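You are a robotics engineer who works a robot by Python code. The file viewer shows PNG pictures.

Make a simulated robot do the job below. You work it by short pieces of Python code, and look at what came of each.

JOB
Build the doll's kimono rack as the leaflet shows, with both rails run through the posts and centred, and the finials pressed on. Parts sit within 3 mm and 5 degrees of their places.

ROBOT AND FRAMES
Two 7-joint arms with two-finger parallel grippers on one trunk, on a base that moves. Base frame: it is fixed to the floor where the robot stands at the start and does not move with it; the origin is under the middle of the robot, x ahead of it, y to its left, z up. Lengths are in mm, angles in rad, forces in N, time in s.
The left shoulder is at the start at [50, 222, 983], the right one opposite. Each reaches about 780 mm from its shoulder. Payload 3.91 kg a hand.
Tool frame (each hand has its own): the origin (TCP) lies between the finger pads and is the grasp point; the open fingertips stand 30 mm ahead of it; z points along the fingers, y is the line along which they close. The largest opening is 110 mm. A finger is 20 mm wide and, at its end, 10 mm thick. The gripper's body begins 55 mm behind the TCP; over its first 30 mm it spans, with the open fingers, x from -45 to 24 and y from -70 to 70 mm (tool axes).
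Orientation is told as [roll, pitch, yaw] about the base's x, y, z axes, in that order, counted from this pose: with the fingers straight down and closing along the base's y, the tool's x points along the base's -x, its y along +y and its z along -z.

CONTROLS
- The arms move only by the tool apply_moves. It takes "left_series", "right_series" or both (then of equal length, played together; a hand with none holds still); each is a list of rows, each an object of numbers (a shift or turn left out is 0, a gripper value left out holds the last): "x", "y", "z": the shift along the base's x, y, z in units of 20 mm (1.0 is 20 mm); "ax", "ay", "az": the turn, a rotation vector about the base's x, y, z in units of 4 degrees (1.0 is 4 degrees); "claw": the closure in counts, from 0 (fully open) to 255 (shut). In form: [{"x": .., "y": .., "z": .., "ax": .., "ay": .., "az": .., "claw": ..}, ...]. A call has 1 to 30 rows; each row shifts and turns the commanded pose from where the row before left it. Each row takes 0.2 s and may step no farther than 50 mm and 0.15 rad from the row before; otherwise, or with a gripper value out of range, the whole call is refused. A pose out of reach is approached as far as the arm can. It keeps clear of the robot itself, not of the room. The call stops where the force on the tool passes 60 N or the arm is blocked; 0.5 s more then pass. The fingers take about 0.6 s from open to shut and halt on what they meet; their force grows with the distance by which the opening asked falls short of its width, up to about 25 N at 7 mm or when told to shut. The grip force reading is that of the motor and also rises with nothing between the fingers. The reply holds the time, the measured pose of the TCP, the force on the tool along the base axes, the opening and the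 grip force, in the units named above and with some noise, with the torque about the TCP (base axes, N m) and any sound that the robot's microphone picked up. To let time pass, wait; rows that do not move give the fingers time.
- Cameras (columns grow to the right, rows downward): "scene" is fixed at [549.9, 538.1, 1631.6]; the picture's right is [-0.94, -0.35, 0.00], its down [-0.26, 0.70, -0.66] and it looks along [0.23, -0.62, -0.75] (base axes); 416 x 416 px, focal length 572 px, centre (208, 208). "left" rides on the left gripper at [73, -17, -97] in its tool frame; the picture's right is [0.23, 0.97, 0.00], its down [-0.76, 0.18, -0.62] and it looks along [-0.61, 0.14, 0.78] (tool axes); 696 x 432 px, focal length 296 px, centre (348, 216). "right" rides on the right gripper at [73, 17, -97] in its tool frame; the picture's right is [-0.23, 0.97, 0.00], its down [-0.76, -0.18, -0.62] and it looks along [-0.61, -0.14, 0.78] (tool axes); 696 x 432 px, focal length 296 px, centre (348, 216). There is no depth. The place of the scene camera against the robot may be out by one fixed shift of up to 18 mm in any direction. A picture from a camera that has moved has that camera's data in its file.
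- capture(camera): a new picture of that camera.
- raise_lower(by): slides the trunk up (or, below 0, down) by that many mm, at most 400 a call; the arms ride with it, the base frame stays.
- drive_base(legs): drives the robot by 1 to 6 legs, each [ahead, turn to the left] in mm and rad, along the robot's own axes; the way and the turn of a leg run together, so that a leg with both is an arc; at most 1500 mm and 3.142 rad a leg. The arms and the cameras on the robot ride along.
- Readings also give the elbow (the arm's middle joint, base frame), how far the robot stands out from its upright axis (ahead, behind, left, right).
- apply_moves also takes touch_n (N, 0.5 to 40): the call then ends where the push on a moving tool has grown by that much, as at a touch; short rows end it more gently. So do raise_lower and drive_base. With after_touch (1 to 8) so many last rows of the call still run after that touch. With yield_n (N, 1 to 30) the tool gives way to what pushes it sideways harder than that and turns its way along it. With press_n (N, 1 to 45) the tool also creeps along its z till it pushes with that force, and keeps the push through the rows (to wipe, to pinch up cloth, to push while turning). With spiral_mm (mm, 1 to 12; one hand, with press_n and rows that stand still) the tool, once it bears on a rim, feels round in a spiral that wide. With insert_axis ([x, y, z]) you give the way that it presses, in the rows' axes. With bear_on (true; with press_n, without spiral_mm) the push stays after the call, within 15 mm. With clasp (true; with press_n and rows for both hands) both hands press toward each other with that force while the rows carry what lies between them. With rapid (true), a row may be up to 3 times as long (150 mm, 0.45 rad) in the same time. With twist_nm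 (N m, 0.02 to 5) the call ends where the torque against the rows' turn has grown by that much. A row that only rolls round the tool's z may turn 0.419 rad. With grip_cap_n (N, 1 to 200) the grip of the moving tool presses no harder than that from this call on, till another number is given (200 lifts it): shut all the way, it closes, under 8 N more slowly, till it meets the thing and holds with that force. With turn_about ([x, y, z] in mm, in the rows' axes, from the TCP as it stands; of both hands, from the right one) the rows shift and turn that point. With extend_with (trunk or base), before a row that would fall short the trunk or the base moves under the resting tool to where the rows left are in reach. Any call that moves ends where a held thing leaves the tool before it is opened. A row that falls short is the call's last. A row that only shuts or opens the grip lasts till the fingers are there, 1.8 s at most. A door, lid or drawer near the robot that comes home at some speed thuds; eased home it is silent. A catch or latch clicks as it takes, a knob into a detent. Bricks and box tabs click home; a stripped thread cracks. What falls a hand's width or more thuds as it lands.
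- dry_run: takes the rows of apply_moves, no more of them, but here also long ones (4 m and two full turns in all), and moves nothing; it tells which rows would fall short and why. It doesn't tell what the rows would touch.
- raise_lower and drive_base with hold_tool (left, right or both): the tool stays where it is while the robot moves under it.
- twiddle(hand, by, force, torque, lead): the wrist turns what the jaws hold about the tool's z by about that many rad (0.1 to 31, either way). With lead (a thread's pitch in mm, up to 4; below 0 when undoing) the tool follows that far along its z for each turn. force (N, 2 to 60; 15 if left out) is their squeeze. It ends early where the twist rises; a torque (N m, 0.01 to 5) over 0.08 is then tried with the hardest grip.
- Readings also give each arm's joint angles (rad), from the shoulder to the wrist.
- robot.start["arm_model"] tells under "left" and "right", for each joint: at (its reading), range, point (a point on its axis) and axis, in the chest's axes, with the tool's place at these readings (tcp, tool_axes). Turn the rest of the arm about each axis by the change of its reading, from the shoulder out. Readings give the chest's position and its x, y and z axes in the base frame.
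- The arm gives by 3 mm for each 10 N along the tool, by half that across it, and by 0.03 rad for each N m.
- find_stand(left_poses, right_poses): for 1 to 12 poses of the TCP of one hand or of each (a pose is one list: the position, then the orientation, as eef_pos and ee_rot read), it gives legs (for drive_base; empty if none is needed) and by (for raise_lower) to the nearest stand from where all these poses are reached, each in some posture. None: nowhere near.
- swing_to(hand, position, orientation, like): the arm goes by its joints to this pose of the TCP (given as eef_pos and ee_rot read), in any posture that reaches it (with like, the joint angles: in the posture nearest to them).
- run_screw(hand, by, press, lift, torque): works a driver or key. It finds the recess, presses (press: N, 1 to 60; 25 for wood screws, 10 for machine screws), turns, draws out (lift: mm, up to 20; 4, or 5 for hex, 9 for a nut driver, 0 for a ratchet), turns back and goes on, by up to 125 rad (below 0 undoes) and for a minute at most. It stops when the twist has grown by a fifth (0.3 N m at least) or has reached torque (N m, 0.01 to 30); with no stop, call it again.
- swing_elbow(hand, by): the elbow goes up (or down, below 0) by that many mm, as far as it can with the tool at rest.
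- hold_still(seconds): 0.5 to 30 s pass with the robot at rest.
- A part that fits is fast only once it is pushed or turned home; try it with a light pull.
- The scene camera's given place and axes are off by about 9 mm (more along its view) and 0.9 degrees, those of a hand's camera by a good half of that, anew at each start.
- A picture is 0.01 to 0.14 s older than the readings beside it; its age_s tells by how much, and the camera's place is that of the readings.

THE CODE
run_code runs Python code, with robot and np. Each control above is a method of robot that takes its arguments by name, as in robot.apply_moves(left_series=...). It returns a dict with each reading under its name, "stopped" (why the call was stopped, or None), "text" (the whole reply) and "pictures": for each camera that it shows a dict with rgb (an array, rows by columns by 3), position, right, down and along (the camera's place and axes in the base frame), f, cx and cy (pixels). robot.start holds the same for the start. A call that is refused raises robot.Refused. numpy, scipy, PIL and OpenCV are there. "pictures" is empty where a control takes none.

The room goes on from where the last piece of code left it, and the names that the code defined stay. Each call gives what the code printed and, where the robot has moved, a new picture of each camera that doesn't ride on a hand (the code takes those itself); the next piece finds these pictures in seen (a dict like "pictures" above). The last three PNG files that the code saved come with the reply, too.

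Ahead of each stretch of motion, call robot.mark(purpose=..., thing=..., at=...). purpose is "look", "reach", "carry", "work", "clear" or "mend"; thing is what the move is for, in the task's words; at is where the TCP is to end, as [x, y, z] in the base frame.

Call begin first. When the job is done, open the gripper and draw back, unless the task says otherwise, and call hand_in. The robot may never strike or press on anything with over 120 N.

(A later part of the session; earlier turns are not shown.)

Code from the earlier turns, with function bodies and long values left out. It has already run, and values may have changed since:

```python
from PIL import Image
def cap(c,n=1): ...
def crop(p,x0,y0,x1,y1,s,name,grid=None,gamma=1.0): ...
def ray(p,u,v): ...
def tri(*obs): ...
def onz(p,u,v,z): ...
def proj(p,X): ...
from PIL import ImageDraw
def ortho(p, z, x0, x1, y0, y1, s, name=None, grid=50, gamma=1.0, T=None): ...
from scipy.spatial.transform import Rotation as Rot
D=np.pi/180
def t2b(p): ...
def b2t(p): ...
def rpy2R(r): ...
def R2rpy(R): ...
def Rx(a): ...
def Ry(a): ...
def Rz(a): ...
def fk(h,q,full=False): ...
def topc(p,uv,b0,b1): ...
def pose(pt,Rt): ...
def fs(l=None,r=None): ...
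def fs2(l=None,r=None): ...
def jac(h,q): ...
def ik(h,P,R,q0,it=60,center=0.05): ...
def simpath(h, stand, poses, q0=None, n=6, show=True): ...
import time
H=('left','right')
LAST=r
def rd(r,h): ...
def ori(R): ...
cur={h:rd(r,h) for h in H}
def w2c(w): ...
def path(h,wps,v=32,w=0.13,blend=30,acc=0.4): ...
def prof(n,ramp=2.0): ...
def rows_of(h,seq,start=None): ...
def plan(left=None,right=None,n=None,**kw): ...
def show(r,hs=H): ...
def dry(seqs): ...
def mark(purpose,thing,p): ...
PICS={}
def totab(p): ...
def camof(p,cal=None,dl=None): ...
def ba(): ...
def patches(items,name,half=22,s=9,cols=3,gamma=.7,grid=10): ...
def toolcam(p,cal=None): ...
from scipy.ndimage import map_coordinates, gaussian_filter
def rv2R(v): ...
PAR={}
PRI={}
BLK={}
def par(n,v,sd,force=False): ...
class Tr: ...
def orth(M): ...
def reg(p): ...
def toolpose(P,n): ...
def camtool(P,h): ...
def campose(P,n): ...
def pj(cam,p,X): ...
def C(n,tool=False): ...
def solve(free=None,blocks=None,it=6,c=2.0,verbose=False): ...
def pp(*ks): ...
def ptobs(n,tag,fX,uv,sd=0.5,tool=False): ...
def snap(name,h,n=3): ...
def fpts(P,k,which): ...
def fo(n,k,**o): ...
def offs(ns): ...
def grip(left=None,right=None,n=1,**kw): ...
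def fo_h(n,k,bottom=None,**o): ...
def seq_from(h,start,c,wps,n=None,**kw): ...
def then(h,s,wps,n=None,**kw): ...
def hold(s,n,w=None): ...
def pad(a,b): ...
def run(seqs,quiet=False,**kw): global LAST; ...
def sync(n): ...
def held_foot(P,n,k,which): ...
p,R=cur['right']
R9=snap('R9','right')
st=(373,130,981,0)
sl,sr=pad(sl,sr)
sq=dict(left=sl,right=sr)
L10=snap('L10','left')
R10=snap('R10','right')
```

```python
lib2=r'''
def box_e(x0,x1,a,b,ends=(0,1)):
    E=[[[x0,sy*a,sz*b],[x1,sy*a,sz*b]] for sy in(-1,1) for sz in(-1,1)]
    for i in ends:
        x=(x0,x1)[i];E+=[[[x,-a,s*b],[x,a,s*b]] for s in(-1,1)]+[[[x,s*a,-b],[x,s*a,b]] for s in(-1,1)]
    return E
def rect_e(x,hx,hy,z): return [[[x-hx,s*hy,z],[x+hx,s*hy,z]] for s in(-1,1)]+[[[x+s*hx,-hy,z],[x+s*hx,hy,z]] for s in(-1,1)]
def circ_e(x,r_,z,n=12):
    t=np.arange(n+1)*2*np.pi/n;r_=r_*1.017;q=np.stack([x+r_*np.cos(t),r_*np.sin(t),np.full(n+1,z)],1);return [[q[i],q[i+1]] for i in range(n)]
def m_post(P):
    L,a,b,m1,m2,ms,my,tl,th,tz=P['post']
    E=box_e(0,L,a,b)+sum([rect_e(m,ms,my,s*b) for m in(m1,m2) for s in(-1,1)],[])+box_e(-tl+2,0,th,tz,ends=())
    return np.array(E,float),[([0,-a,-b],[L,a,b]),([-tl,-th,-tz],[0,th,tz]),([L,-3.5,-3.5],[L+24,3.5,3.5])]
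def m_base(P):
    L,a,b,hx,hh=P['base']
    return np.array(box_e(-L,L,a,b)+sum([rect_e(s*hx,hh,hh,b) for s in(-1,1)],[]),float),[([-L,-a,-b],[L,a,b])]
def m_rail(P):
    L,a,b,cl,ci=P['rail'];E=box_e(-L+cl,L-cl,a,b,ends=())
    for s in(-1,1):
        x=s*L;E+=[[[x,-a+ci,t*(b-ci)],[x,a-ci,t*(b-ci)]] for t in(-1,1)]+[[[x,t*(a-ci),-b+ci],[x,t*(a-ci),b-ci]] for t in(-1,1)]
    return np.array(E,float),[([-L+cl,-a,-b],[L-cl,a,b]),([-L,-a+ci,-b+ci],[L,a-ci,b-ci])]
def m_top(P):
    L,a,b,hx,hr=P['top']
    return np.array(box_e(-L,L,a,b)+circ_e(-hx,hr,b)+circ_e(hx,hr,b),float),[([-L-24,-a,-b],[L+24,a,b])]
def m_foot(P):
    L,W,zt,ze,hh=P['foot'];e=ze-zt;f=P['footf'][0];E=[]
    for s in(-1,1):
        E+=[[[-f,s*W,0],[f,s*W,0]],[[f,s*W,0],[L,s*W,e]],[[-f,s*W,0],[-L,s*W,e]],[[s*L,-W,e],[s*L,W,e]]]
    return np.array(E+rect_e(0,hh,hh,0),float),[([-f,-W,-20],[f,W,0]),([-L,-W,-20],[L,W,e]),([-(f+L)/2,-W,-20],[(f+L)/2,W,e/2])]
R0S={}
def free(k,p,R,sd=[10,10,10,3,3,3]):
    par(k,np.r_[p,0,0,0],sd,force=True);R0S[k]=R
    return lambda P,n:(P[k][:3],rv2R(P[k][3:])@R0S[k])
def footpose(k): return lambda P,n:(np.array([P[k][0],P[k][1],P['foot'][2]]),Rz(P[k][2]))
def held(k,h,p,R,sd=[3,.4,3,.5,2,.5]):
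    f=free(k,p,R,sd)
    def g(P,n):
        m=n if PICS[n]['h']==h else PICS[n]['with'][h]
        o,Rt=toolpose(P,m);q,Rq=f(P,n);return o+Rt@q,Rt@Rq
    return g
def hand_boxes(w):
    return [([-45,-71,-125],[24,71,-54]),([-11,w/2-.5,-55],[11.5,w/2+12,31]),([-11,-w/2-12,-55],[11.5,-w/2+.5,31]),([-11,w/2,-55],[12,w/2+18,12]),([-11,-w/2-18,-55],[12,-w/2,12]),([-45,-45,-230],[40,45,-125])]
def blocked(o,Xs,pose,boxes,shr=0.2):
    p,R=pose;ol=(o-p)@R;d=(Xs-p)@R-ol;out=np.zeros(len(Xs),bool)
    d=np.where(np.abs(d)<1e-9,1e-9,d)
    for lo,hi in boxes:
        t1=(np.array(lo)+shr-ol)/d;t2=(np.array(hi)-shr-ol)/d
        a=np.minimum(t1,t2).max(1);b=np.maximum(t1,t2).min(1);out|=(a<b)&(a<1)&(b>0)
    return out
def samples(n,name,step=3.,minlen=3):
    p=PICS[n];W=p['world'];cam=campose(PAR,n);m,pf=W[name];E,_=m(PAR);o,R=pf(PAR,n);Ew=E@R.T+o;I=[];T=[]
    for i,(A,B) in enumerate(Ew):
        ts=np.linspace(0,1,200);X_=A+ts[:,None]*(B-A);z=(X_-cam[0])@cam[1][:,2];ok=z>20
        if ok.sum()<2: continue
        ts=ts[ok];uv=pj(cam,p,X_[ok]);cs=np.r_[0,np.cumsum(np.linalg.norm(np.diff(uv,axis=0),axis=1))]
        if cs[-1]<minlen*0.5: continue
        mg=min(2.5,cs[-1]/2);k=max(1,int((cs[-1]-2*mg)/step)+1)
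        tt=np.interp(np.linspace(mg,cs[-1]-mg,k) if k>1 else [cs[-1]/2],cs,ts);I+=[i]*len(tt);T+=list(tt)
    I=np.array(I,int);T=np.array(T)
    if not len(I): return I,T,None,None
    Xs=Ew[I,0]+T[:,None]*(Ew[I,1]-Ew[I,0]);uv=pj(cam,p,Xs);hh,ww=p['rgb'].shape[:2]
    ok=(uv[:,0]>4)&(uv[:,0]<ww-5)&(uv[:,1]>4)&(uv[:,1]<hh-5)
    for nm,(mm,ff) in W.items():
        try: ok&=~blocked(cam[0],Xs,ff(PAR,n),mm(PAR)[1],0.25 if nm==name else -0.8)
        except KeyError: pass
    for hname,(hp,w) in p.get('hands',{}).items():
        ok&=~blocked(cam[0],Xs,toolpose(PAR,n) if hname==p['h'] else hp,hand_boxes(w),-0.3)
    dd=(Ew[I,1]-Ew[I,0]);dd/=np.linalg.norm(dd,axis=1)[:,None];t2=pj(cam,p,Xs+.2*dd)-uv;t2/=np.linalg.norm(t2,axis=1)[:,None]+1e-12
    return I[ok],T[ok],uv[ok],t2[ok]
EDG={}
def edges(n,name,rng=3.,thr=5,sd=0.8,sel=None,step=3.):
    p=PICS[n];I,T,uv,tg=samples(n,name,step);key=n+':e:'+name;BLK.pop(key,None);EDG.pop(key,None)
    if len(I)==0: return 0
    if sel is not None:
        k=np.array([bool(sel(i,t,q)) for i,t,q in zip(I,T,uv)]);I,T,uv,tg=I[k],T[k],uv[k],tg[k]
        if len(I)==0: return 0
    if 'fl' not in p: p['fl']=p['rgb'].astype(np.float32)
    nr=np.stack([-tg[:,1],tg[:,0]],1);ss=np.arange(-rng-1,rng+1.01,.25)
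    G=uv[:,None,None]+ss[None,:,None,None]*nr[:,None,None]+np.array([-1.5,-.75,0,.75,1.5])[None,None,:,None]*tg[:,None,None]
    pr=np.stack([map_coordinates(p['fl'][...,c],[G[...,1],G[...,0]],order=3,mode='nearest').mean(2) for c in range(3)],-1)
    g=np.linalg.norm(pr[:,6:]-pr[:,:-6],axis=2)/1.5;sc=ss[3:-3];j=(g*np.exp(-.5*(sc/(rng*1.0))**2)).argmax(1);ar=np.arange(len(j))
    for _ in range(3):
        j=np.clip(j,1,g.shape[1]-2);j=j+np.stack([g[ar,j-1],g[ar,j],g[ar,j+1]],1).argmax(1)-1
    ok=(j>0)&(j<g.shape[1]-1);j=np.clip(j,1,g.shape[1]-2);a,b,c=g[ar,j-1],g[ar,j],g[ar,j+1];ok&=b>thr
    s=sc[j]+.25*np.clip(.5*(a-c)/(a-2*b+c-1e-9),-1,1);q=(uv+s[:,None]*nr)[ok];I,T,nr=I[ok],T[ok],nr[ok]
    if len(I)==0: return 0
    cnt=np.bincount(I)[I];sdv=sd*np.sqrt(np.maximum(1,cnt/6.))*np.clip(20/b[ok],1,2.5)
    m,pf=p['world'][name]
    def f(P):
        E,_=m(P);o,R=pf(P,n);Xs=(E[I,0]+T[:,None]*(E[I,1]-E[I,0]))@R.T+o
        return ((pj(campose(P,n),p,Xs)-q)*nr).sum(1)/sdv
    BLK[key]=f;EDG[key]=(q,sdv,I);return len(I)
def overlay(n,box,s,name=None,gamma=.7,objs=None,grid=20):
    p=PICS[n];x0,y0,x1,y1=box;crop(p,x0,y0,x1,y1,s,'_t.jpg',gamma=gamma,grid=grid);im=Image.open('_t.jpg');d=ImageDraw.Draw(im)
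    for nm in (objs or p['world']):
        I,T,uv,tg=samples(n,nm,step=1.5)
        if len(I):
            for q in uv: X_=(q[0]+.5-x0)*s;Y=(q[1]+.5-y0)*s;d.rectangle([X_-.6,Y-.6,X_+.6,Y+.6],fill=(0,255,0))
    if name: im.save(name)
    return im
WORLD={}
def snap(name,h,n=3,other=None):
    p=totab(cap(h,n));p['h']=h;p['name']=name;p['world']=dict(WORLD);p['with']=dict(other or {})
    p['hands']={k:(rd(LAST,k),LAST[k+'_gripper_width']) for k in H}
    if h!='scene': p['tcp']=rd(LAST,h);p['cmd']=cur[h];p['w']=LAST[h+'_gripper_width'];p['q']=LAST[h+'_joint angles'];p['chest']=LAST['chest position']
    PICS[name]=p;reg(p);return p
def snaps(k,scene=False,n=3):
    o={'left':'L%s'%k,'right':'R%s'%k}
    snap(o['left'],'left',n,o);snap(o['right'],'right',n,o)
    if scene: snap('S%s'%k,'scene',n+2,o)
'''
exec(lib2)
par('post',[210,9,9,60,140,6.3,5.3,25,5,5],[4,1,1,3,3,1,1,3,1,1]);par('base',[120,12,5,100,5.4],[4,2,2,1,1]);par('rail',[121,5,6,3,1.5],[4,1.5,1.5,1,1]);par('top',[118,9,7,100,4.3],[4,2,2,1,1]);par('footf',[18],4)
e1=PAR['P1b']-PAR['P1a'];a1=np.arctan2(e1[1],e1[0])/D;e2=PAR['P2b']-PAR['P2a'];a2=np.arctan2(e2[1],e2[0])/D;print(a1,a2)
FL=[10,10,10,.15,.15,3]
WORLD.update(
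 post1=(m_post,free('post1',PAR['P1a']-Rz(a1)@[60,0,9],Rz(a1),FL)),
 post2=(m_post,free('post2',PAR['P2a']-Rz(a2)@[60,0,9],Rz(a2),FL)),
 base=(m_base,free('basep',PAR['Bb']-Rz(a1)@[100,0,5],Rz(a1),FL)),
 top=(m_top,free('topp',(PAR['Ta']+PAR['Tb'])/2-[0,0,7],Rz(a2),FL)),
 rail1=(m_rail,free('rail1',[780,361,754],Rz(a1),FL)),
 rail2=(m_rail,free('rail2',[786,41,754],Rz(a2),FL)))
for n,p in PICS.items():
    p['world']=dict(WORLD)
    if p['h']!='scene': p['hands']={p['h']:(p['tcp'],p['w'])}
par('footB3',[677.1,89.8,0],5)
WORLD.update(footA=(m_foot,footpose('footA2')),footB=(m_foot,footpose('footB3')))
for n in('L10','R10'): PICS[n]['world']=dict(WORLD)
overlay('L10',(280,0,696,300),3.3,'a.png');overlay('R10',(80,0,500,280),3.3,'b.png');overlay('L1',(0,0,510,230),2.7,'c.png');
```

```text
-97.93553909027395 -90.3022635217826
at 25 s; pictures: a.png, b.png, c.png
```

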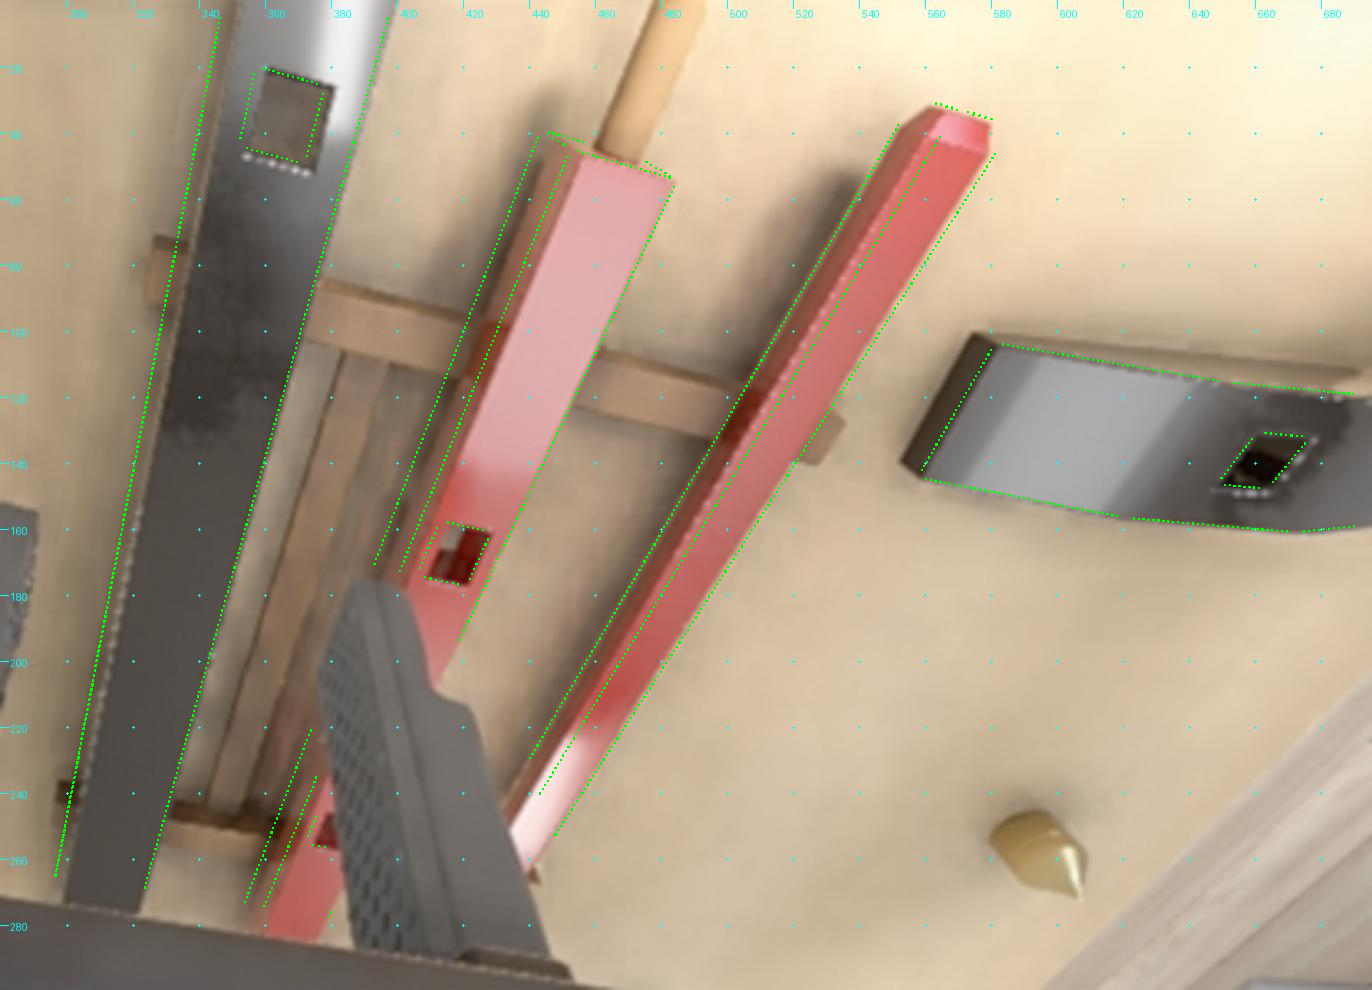

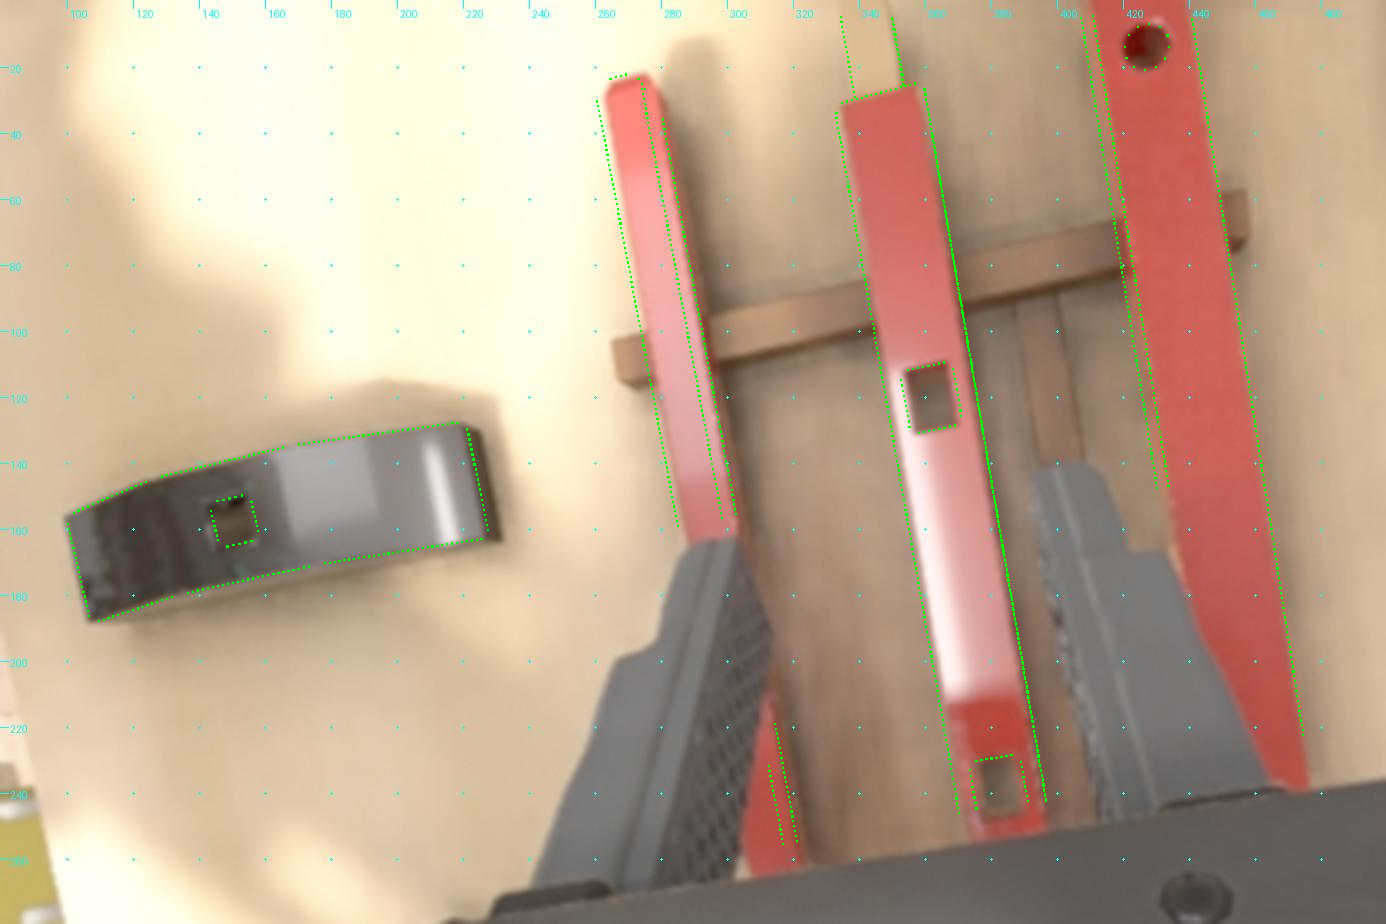

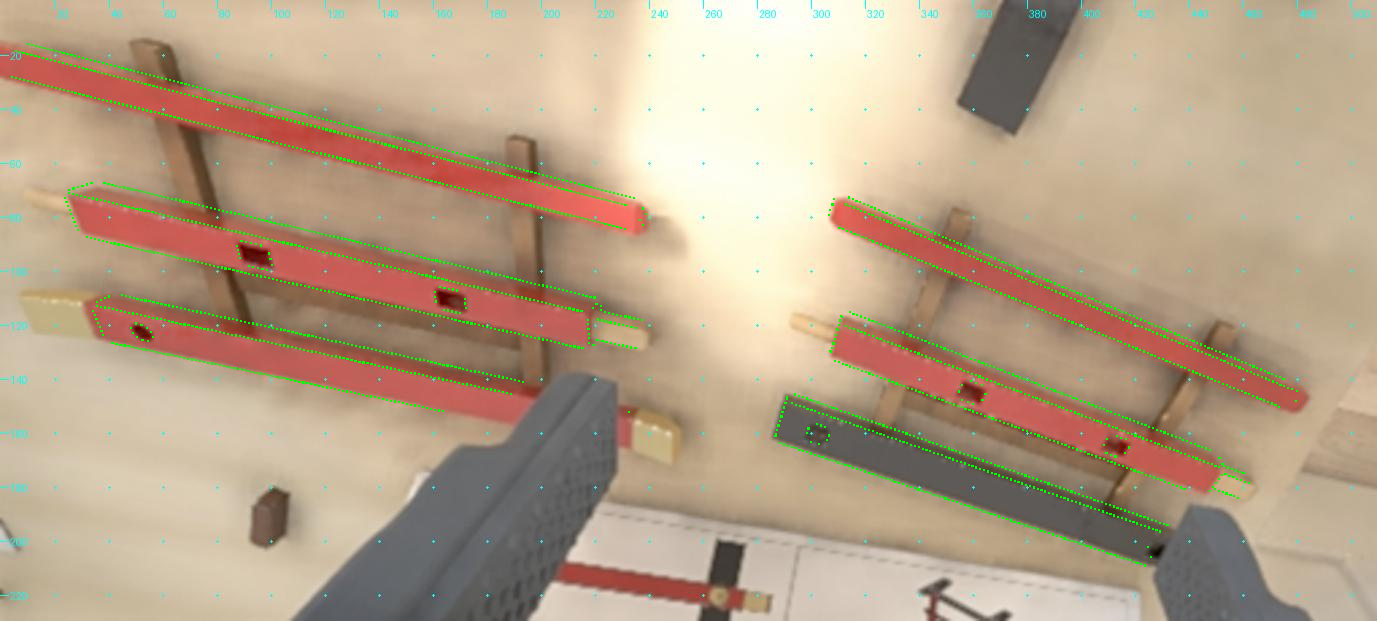

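```python
PAR['post'][[0,1,2]]=[209.5,8,8];PAR['post1'][2]+=1;PAR['post2'][2]+=1;PAR['base'][1]=11;PAR['basep'][0]-=1;PAR['rail2'][0]+=1;PAR['rail'][0]=120.3
fo('R9','footB3',nr=(288.5,68.7),nl=(355.2,51.3),fr=(348.7,254),fl=(391.5,247.3))
PN=['L1','R1','L2','R2','L8','R5','L10','R10','S0']
t0=time.time()
for rng in (3,2,1.3):
    for n in PN:
        for nm in PICS[n]['world']: edges(n,nm,rng=rng if n!='S0' else min(rng,1.5))
    solve(it=3)
print(time.time()-t0)
pp('post','base','rail','top','foot','footf','post1','post2','basep','topp','rail1','rail2','footA2','footB3','c_left','c_right','c_scene','d_L10','d_R10')
for k,(q,s,I) in EDG.items(): e=BLK[k](PAR)*s;print(k,len(e),'%.2f'%np.median(np.abs(e)),end=' | ')
overlay('L10',(280,0,696,300),3.3,'a.png');overlay('R10',(80,0,500,280),3.3,'b.png');overlay('R5',(480,0,696,240),5,'c.png');
```

```text
4.73332142829895
post [209.59   7.88   7.65  59.96 139.9    6.31   4.29  24.99   4.8    4.65] +- [0.27 0.06 0.11 0.23 0.27 0.11 0.08 3.   0.12 0.22]
base [121.75  10.72   5.38 100.21   5.7 ] +- [0.39 0.11 0.22 0.35 0.08]
rail [123.18   5.91   3.83   3.     1.45] +- [0.36 0.07 0.12 1.   0.33]
top [122.09   8.88   6.23 100.     4.16] +- [0.19 0.09 0.13 0.19 0.09]
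foot [ 54.36  13.59 759.57 748.41   5.23] +- [0.11 0.04 0.41 0.41 0.04]
footf [19.51] +- [1.39]
post1 [846.04 459.63 757.61  -0.03  -0.04   0.07] +- [0.4  0.38 0.55 0.11 0.15 0.1 ]
post2 [839.35 141.12 757.67   0.1   -0.03   0.12] +- [0.27 0.26 0.5  0.09 0.15 0.07]
basep [883.32 350.7  755.66   0.02   0.01   0.11] +- [0.35 0.41 0.56 0.13 0.15 0.11]
topp [891.02  38.1  755.95  -0.05  -0.03  -0.02] +- [0.3  0.25 0.56 0.11 0.15 0.09]
rail1 [780.23 363.27 753.95   0.02  -0.03   0.11] +- [0.31 0.42 0.47 0.12 0.15 0.1 ]
rail2 [786.66  39.91 754.04  -0.17   0.01  -0.11] +- [0.26 0.41 0.51 0.11 0.15 0.1 ]
footA2 [676.9  289.86   0.36] +- [0.28 0.23 0.13]
footB3 [676.15  89.75  -0.08] +- [0.35 0.26 0.13]
c_left [ 9.52  2.92 -7.9  -0.21 -0.05 -0.45] +- [0.3  0.17 0.35 0.05 0.07 0.05]
c_right [ 3.04 -0.67 -9.24  0.24 -0.23 -0.07] +- [0.3  0.18 0.35 0.05 0.07 0.05]
c_scene [  8.03 -13.38   1.4   -0.57   0.08  -0.27] +- [3.9  2.84 4.39 0.17 0.26 0.11]
d_L10 [ 0.28 -0.13  0.18 -0.    0.01  0.02] +- [0.31 0.3  0.31 0.05 0.05 0.04]
d_R10 [-0.31 -0.03 -0.13  0.    0.02 -0.  ] +- [0.28 0.26 0.32 0.05 0.05 0.04]
L1:e:post1 179 0.17 | L1:e:post2 235 0.18 | L1:e:base 157 0.10 | L1:e:top 168 0.18 | L1:e:rail1 177 0.60 | L1:e:rail2 235 0.33 | R1:e:post2 185 0.31 | R1:e:base 24 0.28 | R1:e:top 264 0.25 | L2:e:post1 178 0.30 | L2:e:post2 100 0.30 | L2:e:base 62 0.10 | L2:e:top 7 0.25 | L2:e:rail1 160 0.20 | L2:e:rail2 156 0.28 | R2:e:post2 12 0.26 | R2:e:top 101 0.16 | L8:e:post1 129 0.28 | L8:e:post2 186 0.20 | L8:e:base 81 0.12 | L8:e:top 77 0.18 | L8:e:rail1 157 0.12 | L8:e:rail2 166 0.16 | R5:e:post2 129 0.28 | R5:e:top 58 0.20 | R5:e:rail2 166 0.26 | L10:e:post1 203 0.31 | L10:e:base 295 0.33 | L10:e:rail1 243 0.21 | L10:e:footA 108 0.24 | R10:e:post2 273 0.29 | R10:e:top 181 0.25 | R10:e:rail2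 107 0.19 | R10:e:footB 110 0.29 | S0:e:post1 128 0.14 | S0:e:post2 95 0.14 | S0:e:base 137 0.17 | S0:e:top 96 0.09 | S0:e:rail1 129 0.17 | S0:e:rail2 90 0.10 |
at 25 s; pictures: a.png, b.png, c.png
```

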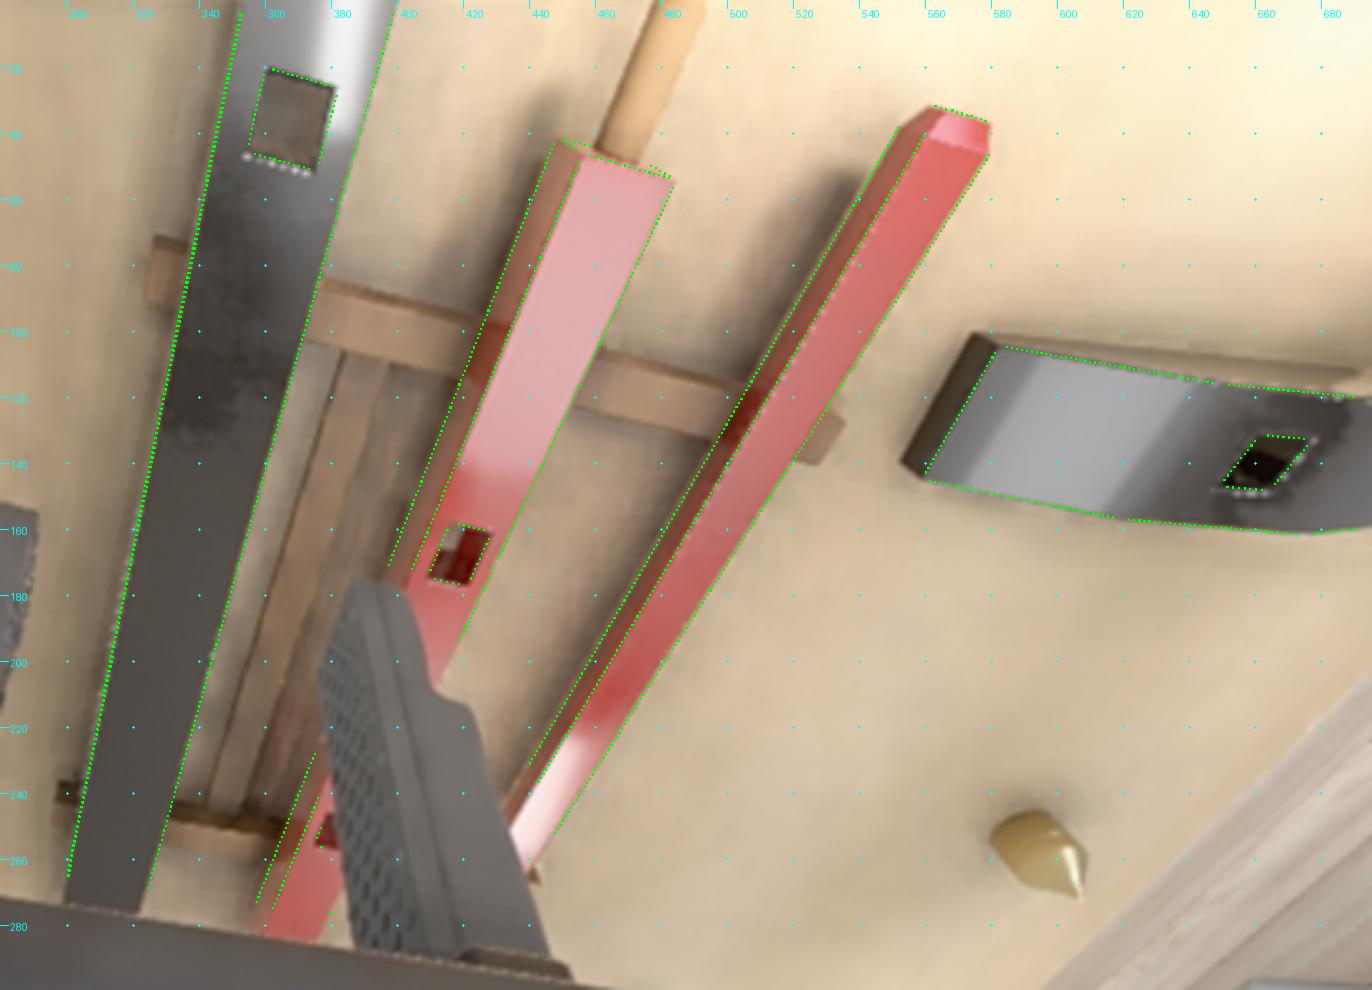

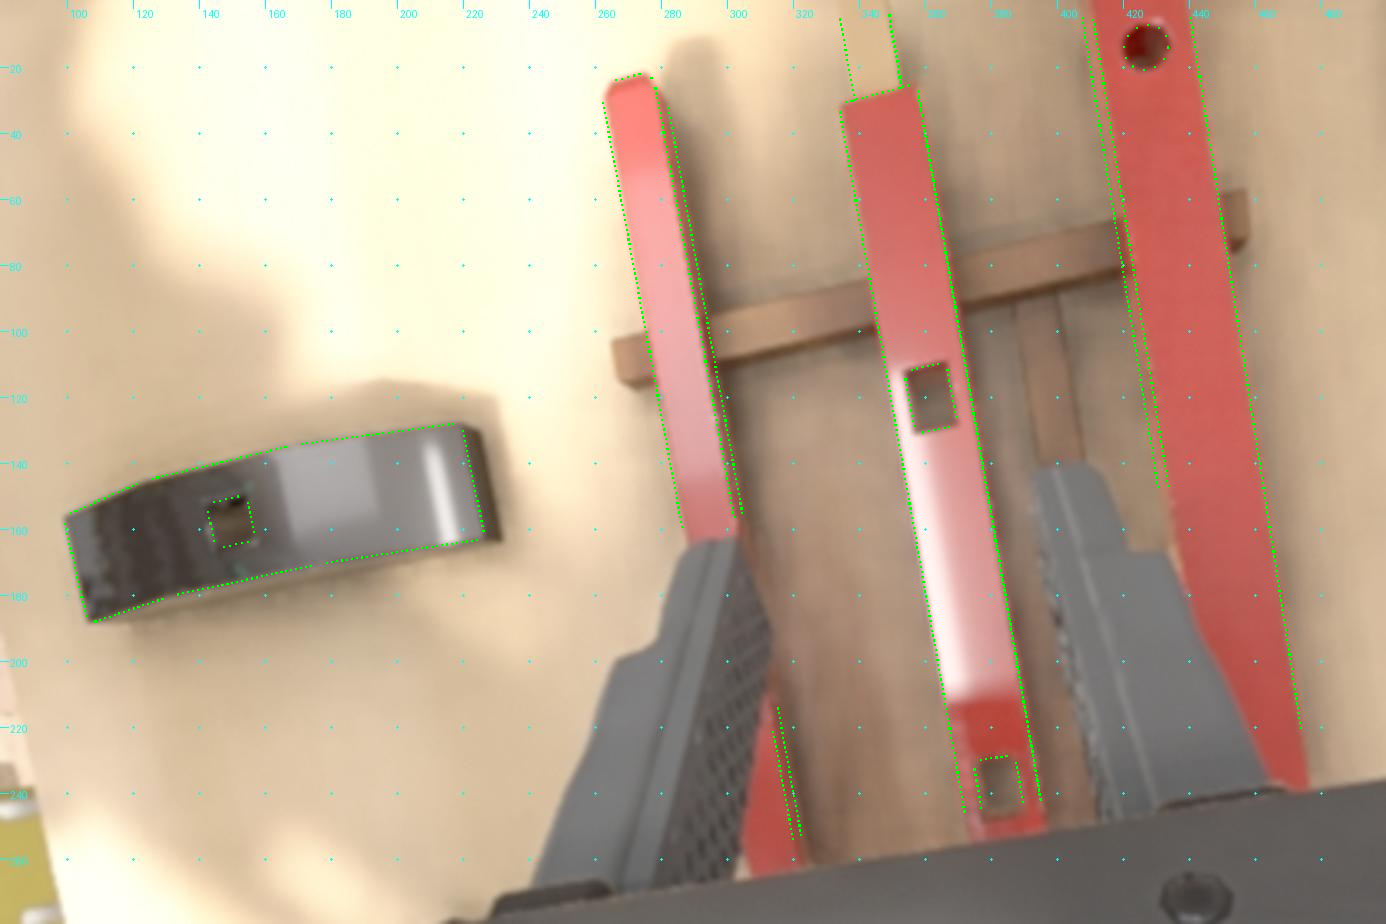

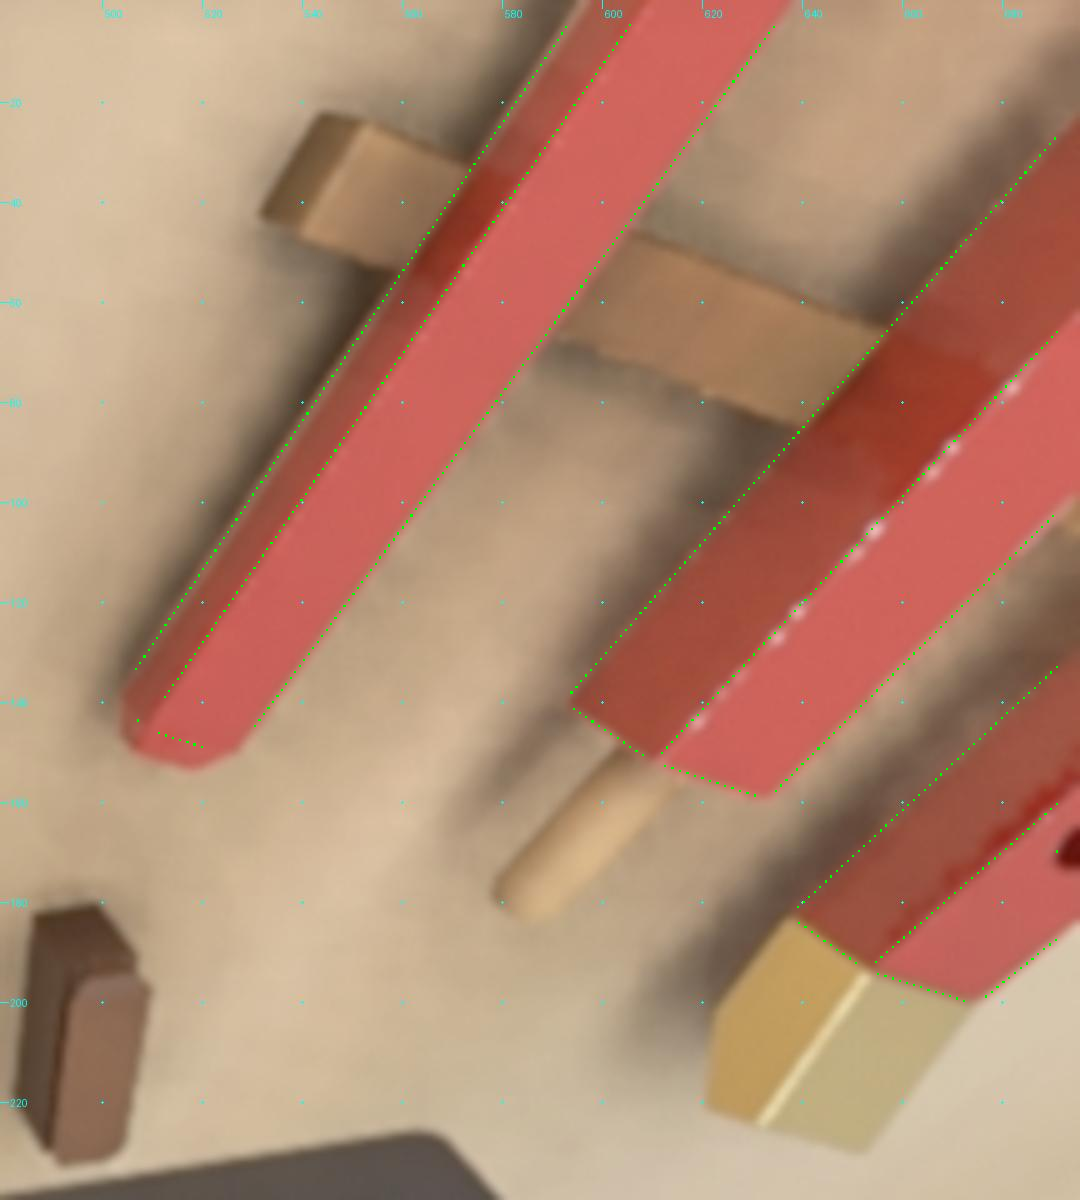

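```python
PAR['rail'][0]=123.5
PRI['rail']=(np.array([124,6,4,3,1.5]),np.array([4,.5,.5,1,.5]))
ptobs('R5','railend',lambda P:(lambda o,R:np.array([[P['rail'][0],-P['rail'][1]+P['rail'][4],P['rail'][2]-P['rail'][4]],[P['rail'][0],P['rail'][1]-P['rail'][4],P['rail'][2]-P['rail'][4]]])@R.T+o)(*PICS['R5']['world']['rail2'][1](P,'R5')),[(507,150),(519,153.7)],sd=1)
solve(it=3)
for n in PN:
    for nm in('rail1','rail2'): edges(n,nm,rng=1.5)
solve(it=3);pp('rail','rail1','rail2')
def frameT(name,n):
    o,R=PICS[n]['world'][name][1](PAR,n);T=np.eye(4);T[:3,:3]=R;T[:3,3]=o;return T
T=frameT('base','L10')
a=[ortho(C(n),z-T[2,3],-130,130,-125,25,3,None,T=T,grid=10,gamma=.7) for n,z in(('L10',750),('L1',750),('L8',750))]
def join(a,name,x0,x1,y0,y1,s,grid=10):
    ims=[]
    for b in a:
        im=Image.fromarray(b);d=ImageDraw.Draw(im)
        for x in np.arange(np.ceil(x0/grid)*grid,x1,grid):
            d.text((2,(x1-x)*s-5),'%d'%x,fill=(0,255,255))
            for y in np.arange(np.ceil(y0/grid)*grid,y1,grid): d.point(((y1-y)*s,(x1-x)*s),fill=(0,255,255))
        for y in np.arange(np.ceil(y0/grid)*grid,y1,grid): d.text(((y1-y)*s-6,2),'%d'%y,fill=(0,255,255))
        ims.append(np.array(im))
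    Image.fromarray(np.hstack(ims)).save(name)
join(a,'a.png',-130,130,-125,25,3)
T=frameT('post2','R10')
a=[ortho(C(n),750-T[2,3],-40,240,-75,75,3,None,T=T,gamma=.7) for n in('R10','R1','L8')];join(a,'b.png',-40,240,-75,75,3)
```

```text
rail [124.76   5.93   3.87   3.     1.74] +- [0.19 0.06 0.11 1.   0.23]
rail1 [780.53 364.78 753.83  -0.02  -0.03   0.03] +- [0.3  0.3  0.47 0.11 0.15 0.1 ]
rail2 [786.94  38.5  753.76  -0.05  -0.01   0.  ] +- [0.26 0.24 0.5  0.11 0.15 0.09]
at 25 s; pictures: a.png, b.png
```

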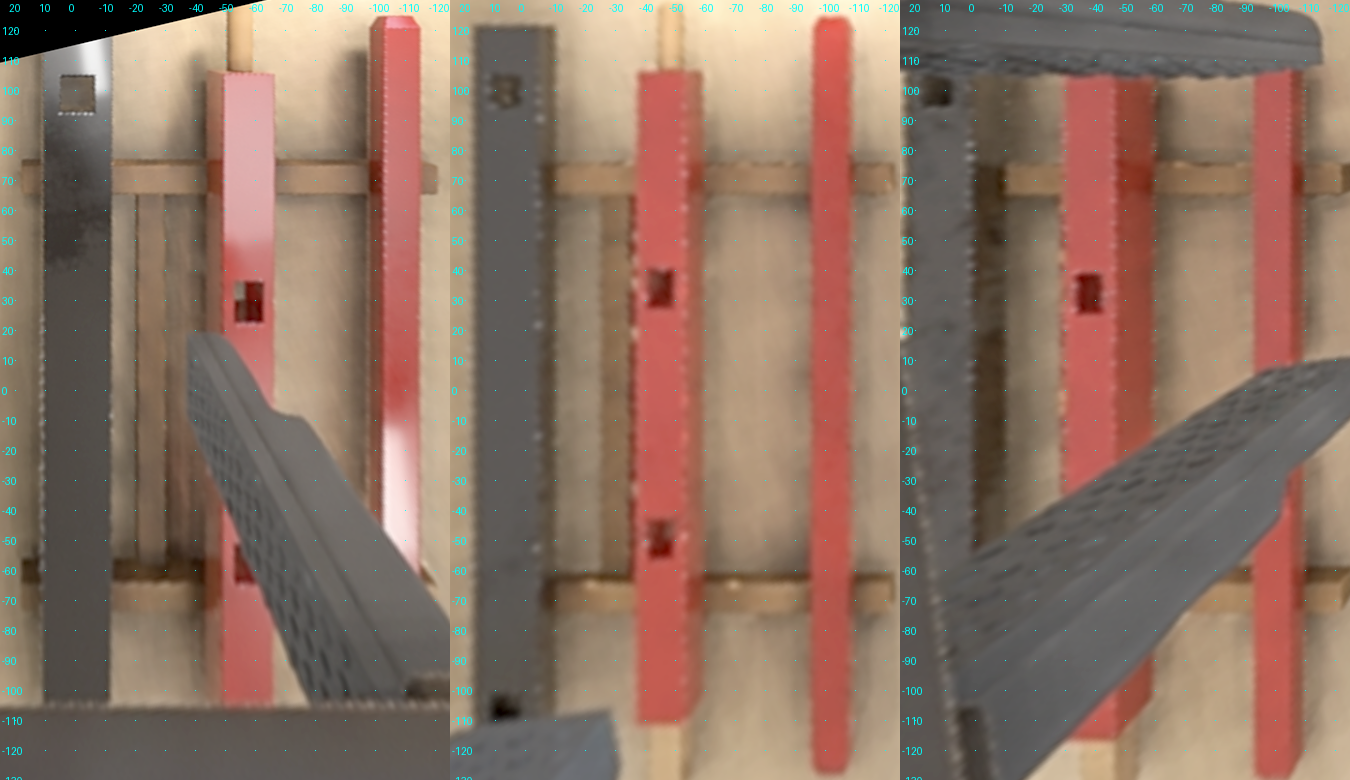

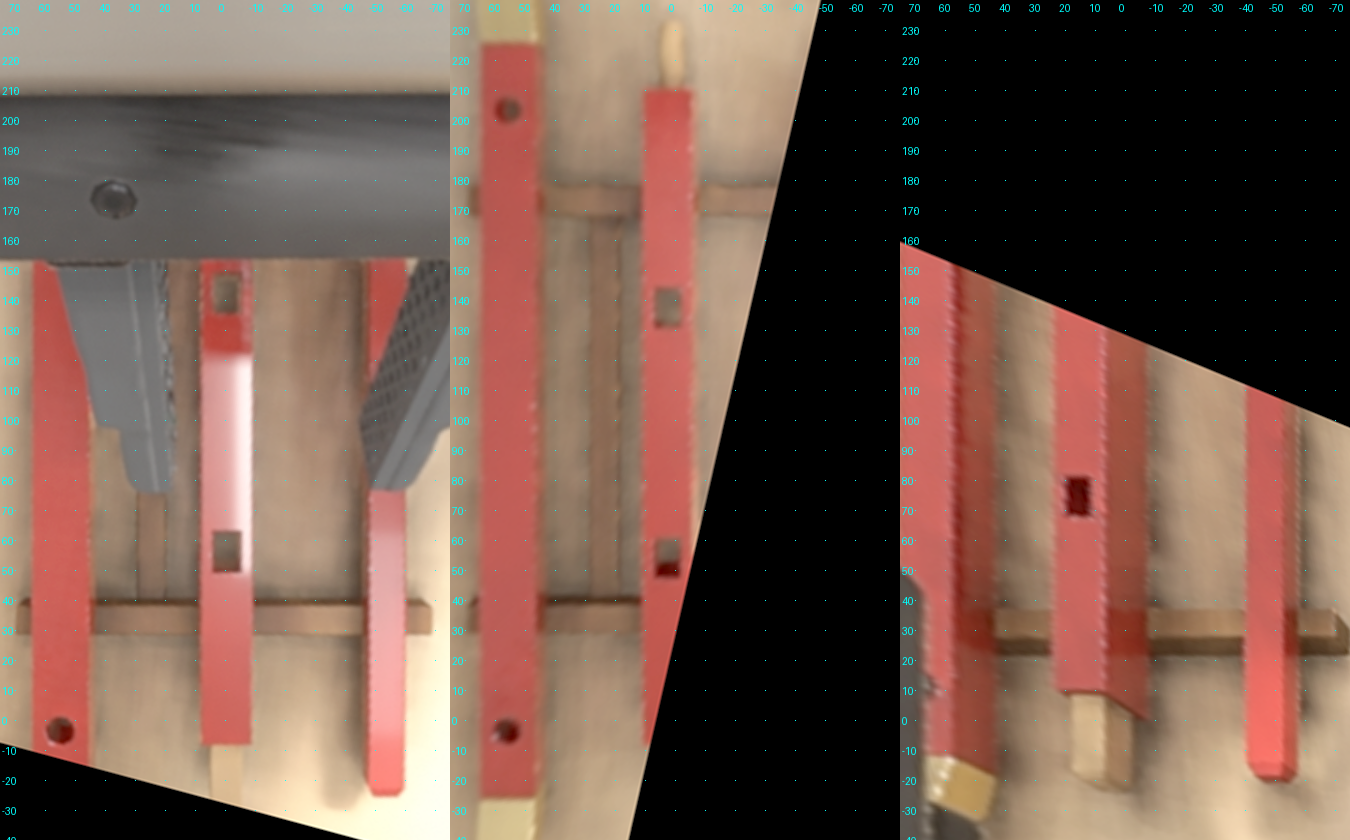

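```python
def wpose(name,n='L10'): return WORLD[name][1](PAR,n)
sync('L10');sync('R10')
o,R=wpose('base');g=o+R@[38,0,0];ya=np.arctan2(R[1,0],R[0,0])/D+180;print(g,ya)
mark('reach','the base bar',[g[0],g[1],776])
r=run(plan(left=[([g[0],g[1],795],ori(Rz(ya)),38),([g[0],g[1],776],None)],v=16,blend=8),quiet=True)
r=grip(left=0)
def attach(name,k,h,n,sd=[3,.4,3,.6,2,.6]):
    m,f=WORLD[name];o,R=f(PAR,n);p,Rt=toolpose(PAR,n);q=Rt.T@(o-p)
    WORLD[name]=(m,held(k,h,q,Rt.T@R,sd));PICS[n]['world'][name]=WORLD[name];return q
snap('L11','left')
print(attach('base','base_h','left','L11',sd=[.7,.4,.7,.5,.3,.6]))
for rng in(3,1.5):
    for nm in('base','post1','rail1','footA'): edges('L11',nm,rng=rng)
    solve(free=['base_h','d_L11'],it=3)
pp('base_h','d_L11');print(R0S['base_h'])
overlay('L11',(240,0,560,300),4,'a.png');
```

```text
[878.152 312.925 755.693] 82.1789561429323
t 27.4 stopped: None
 l p [879.3 312.3 775.6] dp [ 1.1 -0.7 -0.4] dR [-0.1   0.13  0.07] F [ 0.6 -0.9  0.7] M [0.01 0.02 0.  ] w 21.0 f 25.0 q [ 1.59  0.64 -1.68  1.48 -1.54  1.48 -0.86] el [675. 514. 993.]
 chest z 988.7 ["left joints allow a turn about the tool's z of: [2.094, -3.84]"]
[-38.46    1.111  20.002]
base_h [-38.18   0.44  19.86  -0.23   0.09  -0.31] +- [0.14 0.23 0.54 0.44 0.27 0.14]
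d_L11 [-0.27  0.34  0.18 -0.    0.01 -0.  ] +- [0.12 0.08 0.18 0.05 0.04 0.04]
[[ 1.    -0.     0.002]
 [-0.    -1.     0.001]
 [ 0.002 -0.001 -1.   ]]
at 27 s; pictures: scene, a.png
```

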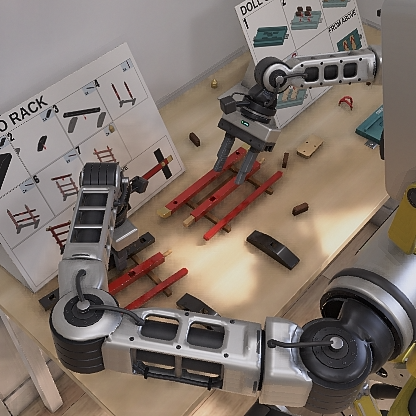

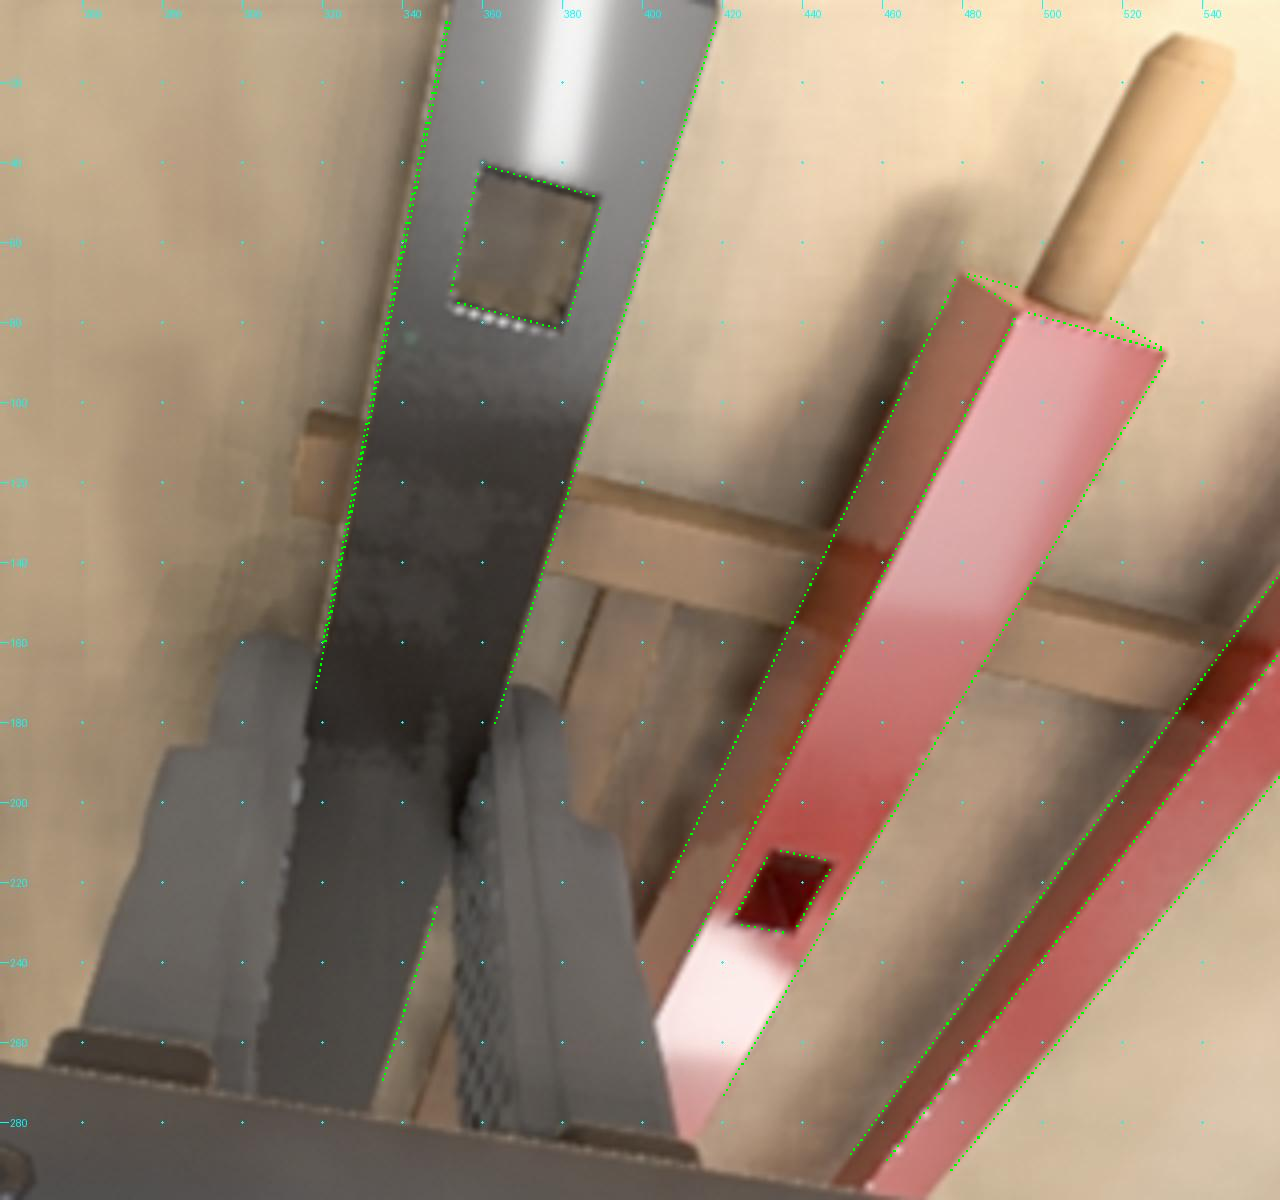

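```python
def attach(name,k,h,n,sd=[.7,.2,.7,.25,.3,.25],src=None):
    m,f=WORLD[name] if src is None else src;o,R=f(PAR,n);p,Rt=toolpose(PAR,n);q=Rt.T@(o-p);Rq=Rt.T@R
    j=np.abs(Rq[1]).argmax();a=Rq[:,j]*np.sign(Rq[1,j]);Rq=Rot.align_vectors([[0,1,0]],[a])[0].as_matrix()@Rq;q0=q.copy();q[1]=0
    WORLD[name]=(m,held(k,h,q,Rq,sd));PICS[n]['world'][name]=WORLD[name];return q0
attach('base','base_h','left','L11',src=PICS['L10']['world']['base'])
for rng in(2,1.3):
    edges('L11','base',rng=rng);solve(free=['base_h','d_L11'],it=3)
pp('base_h')
def inhand(k): return PAR[k][:3].copy(),rv2R(PAR[k][3:])@R0S[k]
def tool_for(k,o,R):
    q,Rq=inhand(k);Rt=R@Rq.T;return np.array(o)-Rt@q,Rt
A=np.r_[PAR['footA2'][:2],0];B=np.r_[PAR['footB3'][:2],0];zf=PAR['foot'][2];ang=np.arctan2(*(B-A)[[1,0]])/D;print(A,B,ang)
pt,Rt=tool_for('base_h',(A+B)/2+[0,0,zf+5.4+5],Rz(ang));print(pt)
sync('L11');p0=cur['left'][0]
sq=plan(left=[(p0+[0,0,40],None),(pt+[8,6,25],Rt),(pt,Rt)],v=24,blend=16);dry(sq)
mark('carry','the base bar',pt)
r=run(sq)
snaps(12,scene=True)
overlay('L12',(240,0,560,300),4,'a.png');overlay('R12',(0,0,400,280),3.3,'b.png');
```

```text
base_h [-38.16   0.03  19.73  -0.05   0.1   -0.09] +- [0.13 0.15 0.53 0.24 0.27 0.1 ]
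[676.875 289.839   0.   ] [676.125  89.792   0.   ] -90.21481264168035
[676.307 151.661 789.716]
16 rows; dry: every row is in reach
t 31.0 stopped: None
 l p [676.8 151.6 790.8] dp [ 0.5 -0.   1.1] dR [-0.11  0.23 -0.12] F [ 0.4 -0.   0. ] M [-0.01  0.03  0.04] w 20.8 f 24.4 q [ 1.67  0.36 -1.66  2.11 -1.52  1.48  0.17] el [ 706.  437. 1006.]
 chest z 978.1 ["left joints allow a turn about the tool's z of: [3.142, -2.793]"]
at 31 s; pictures: scene, a.png, b.png
```

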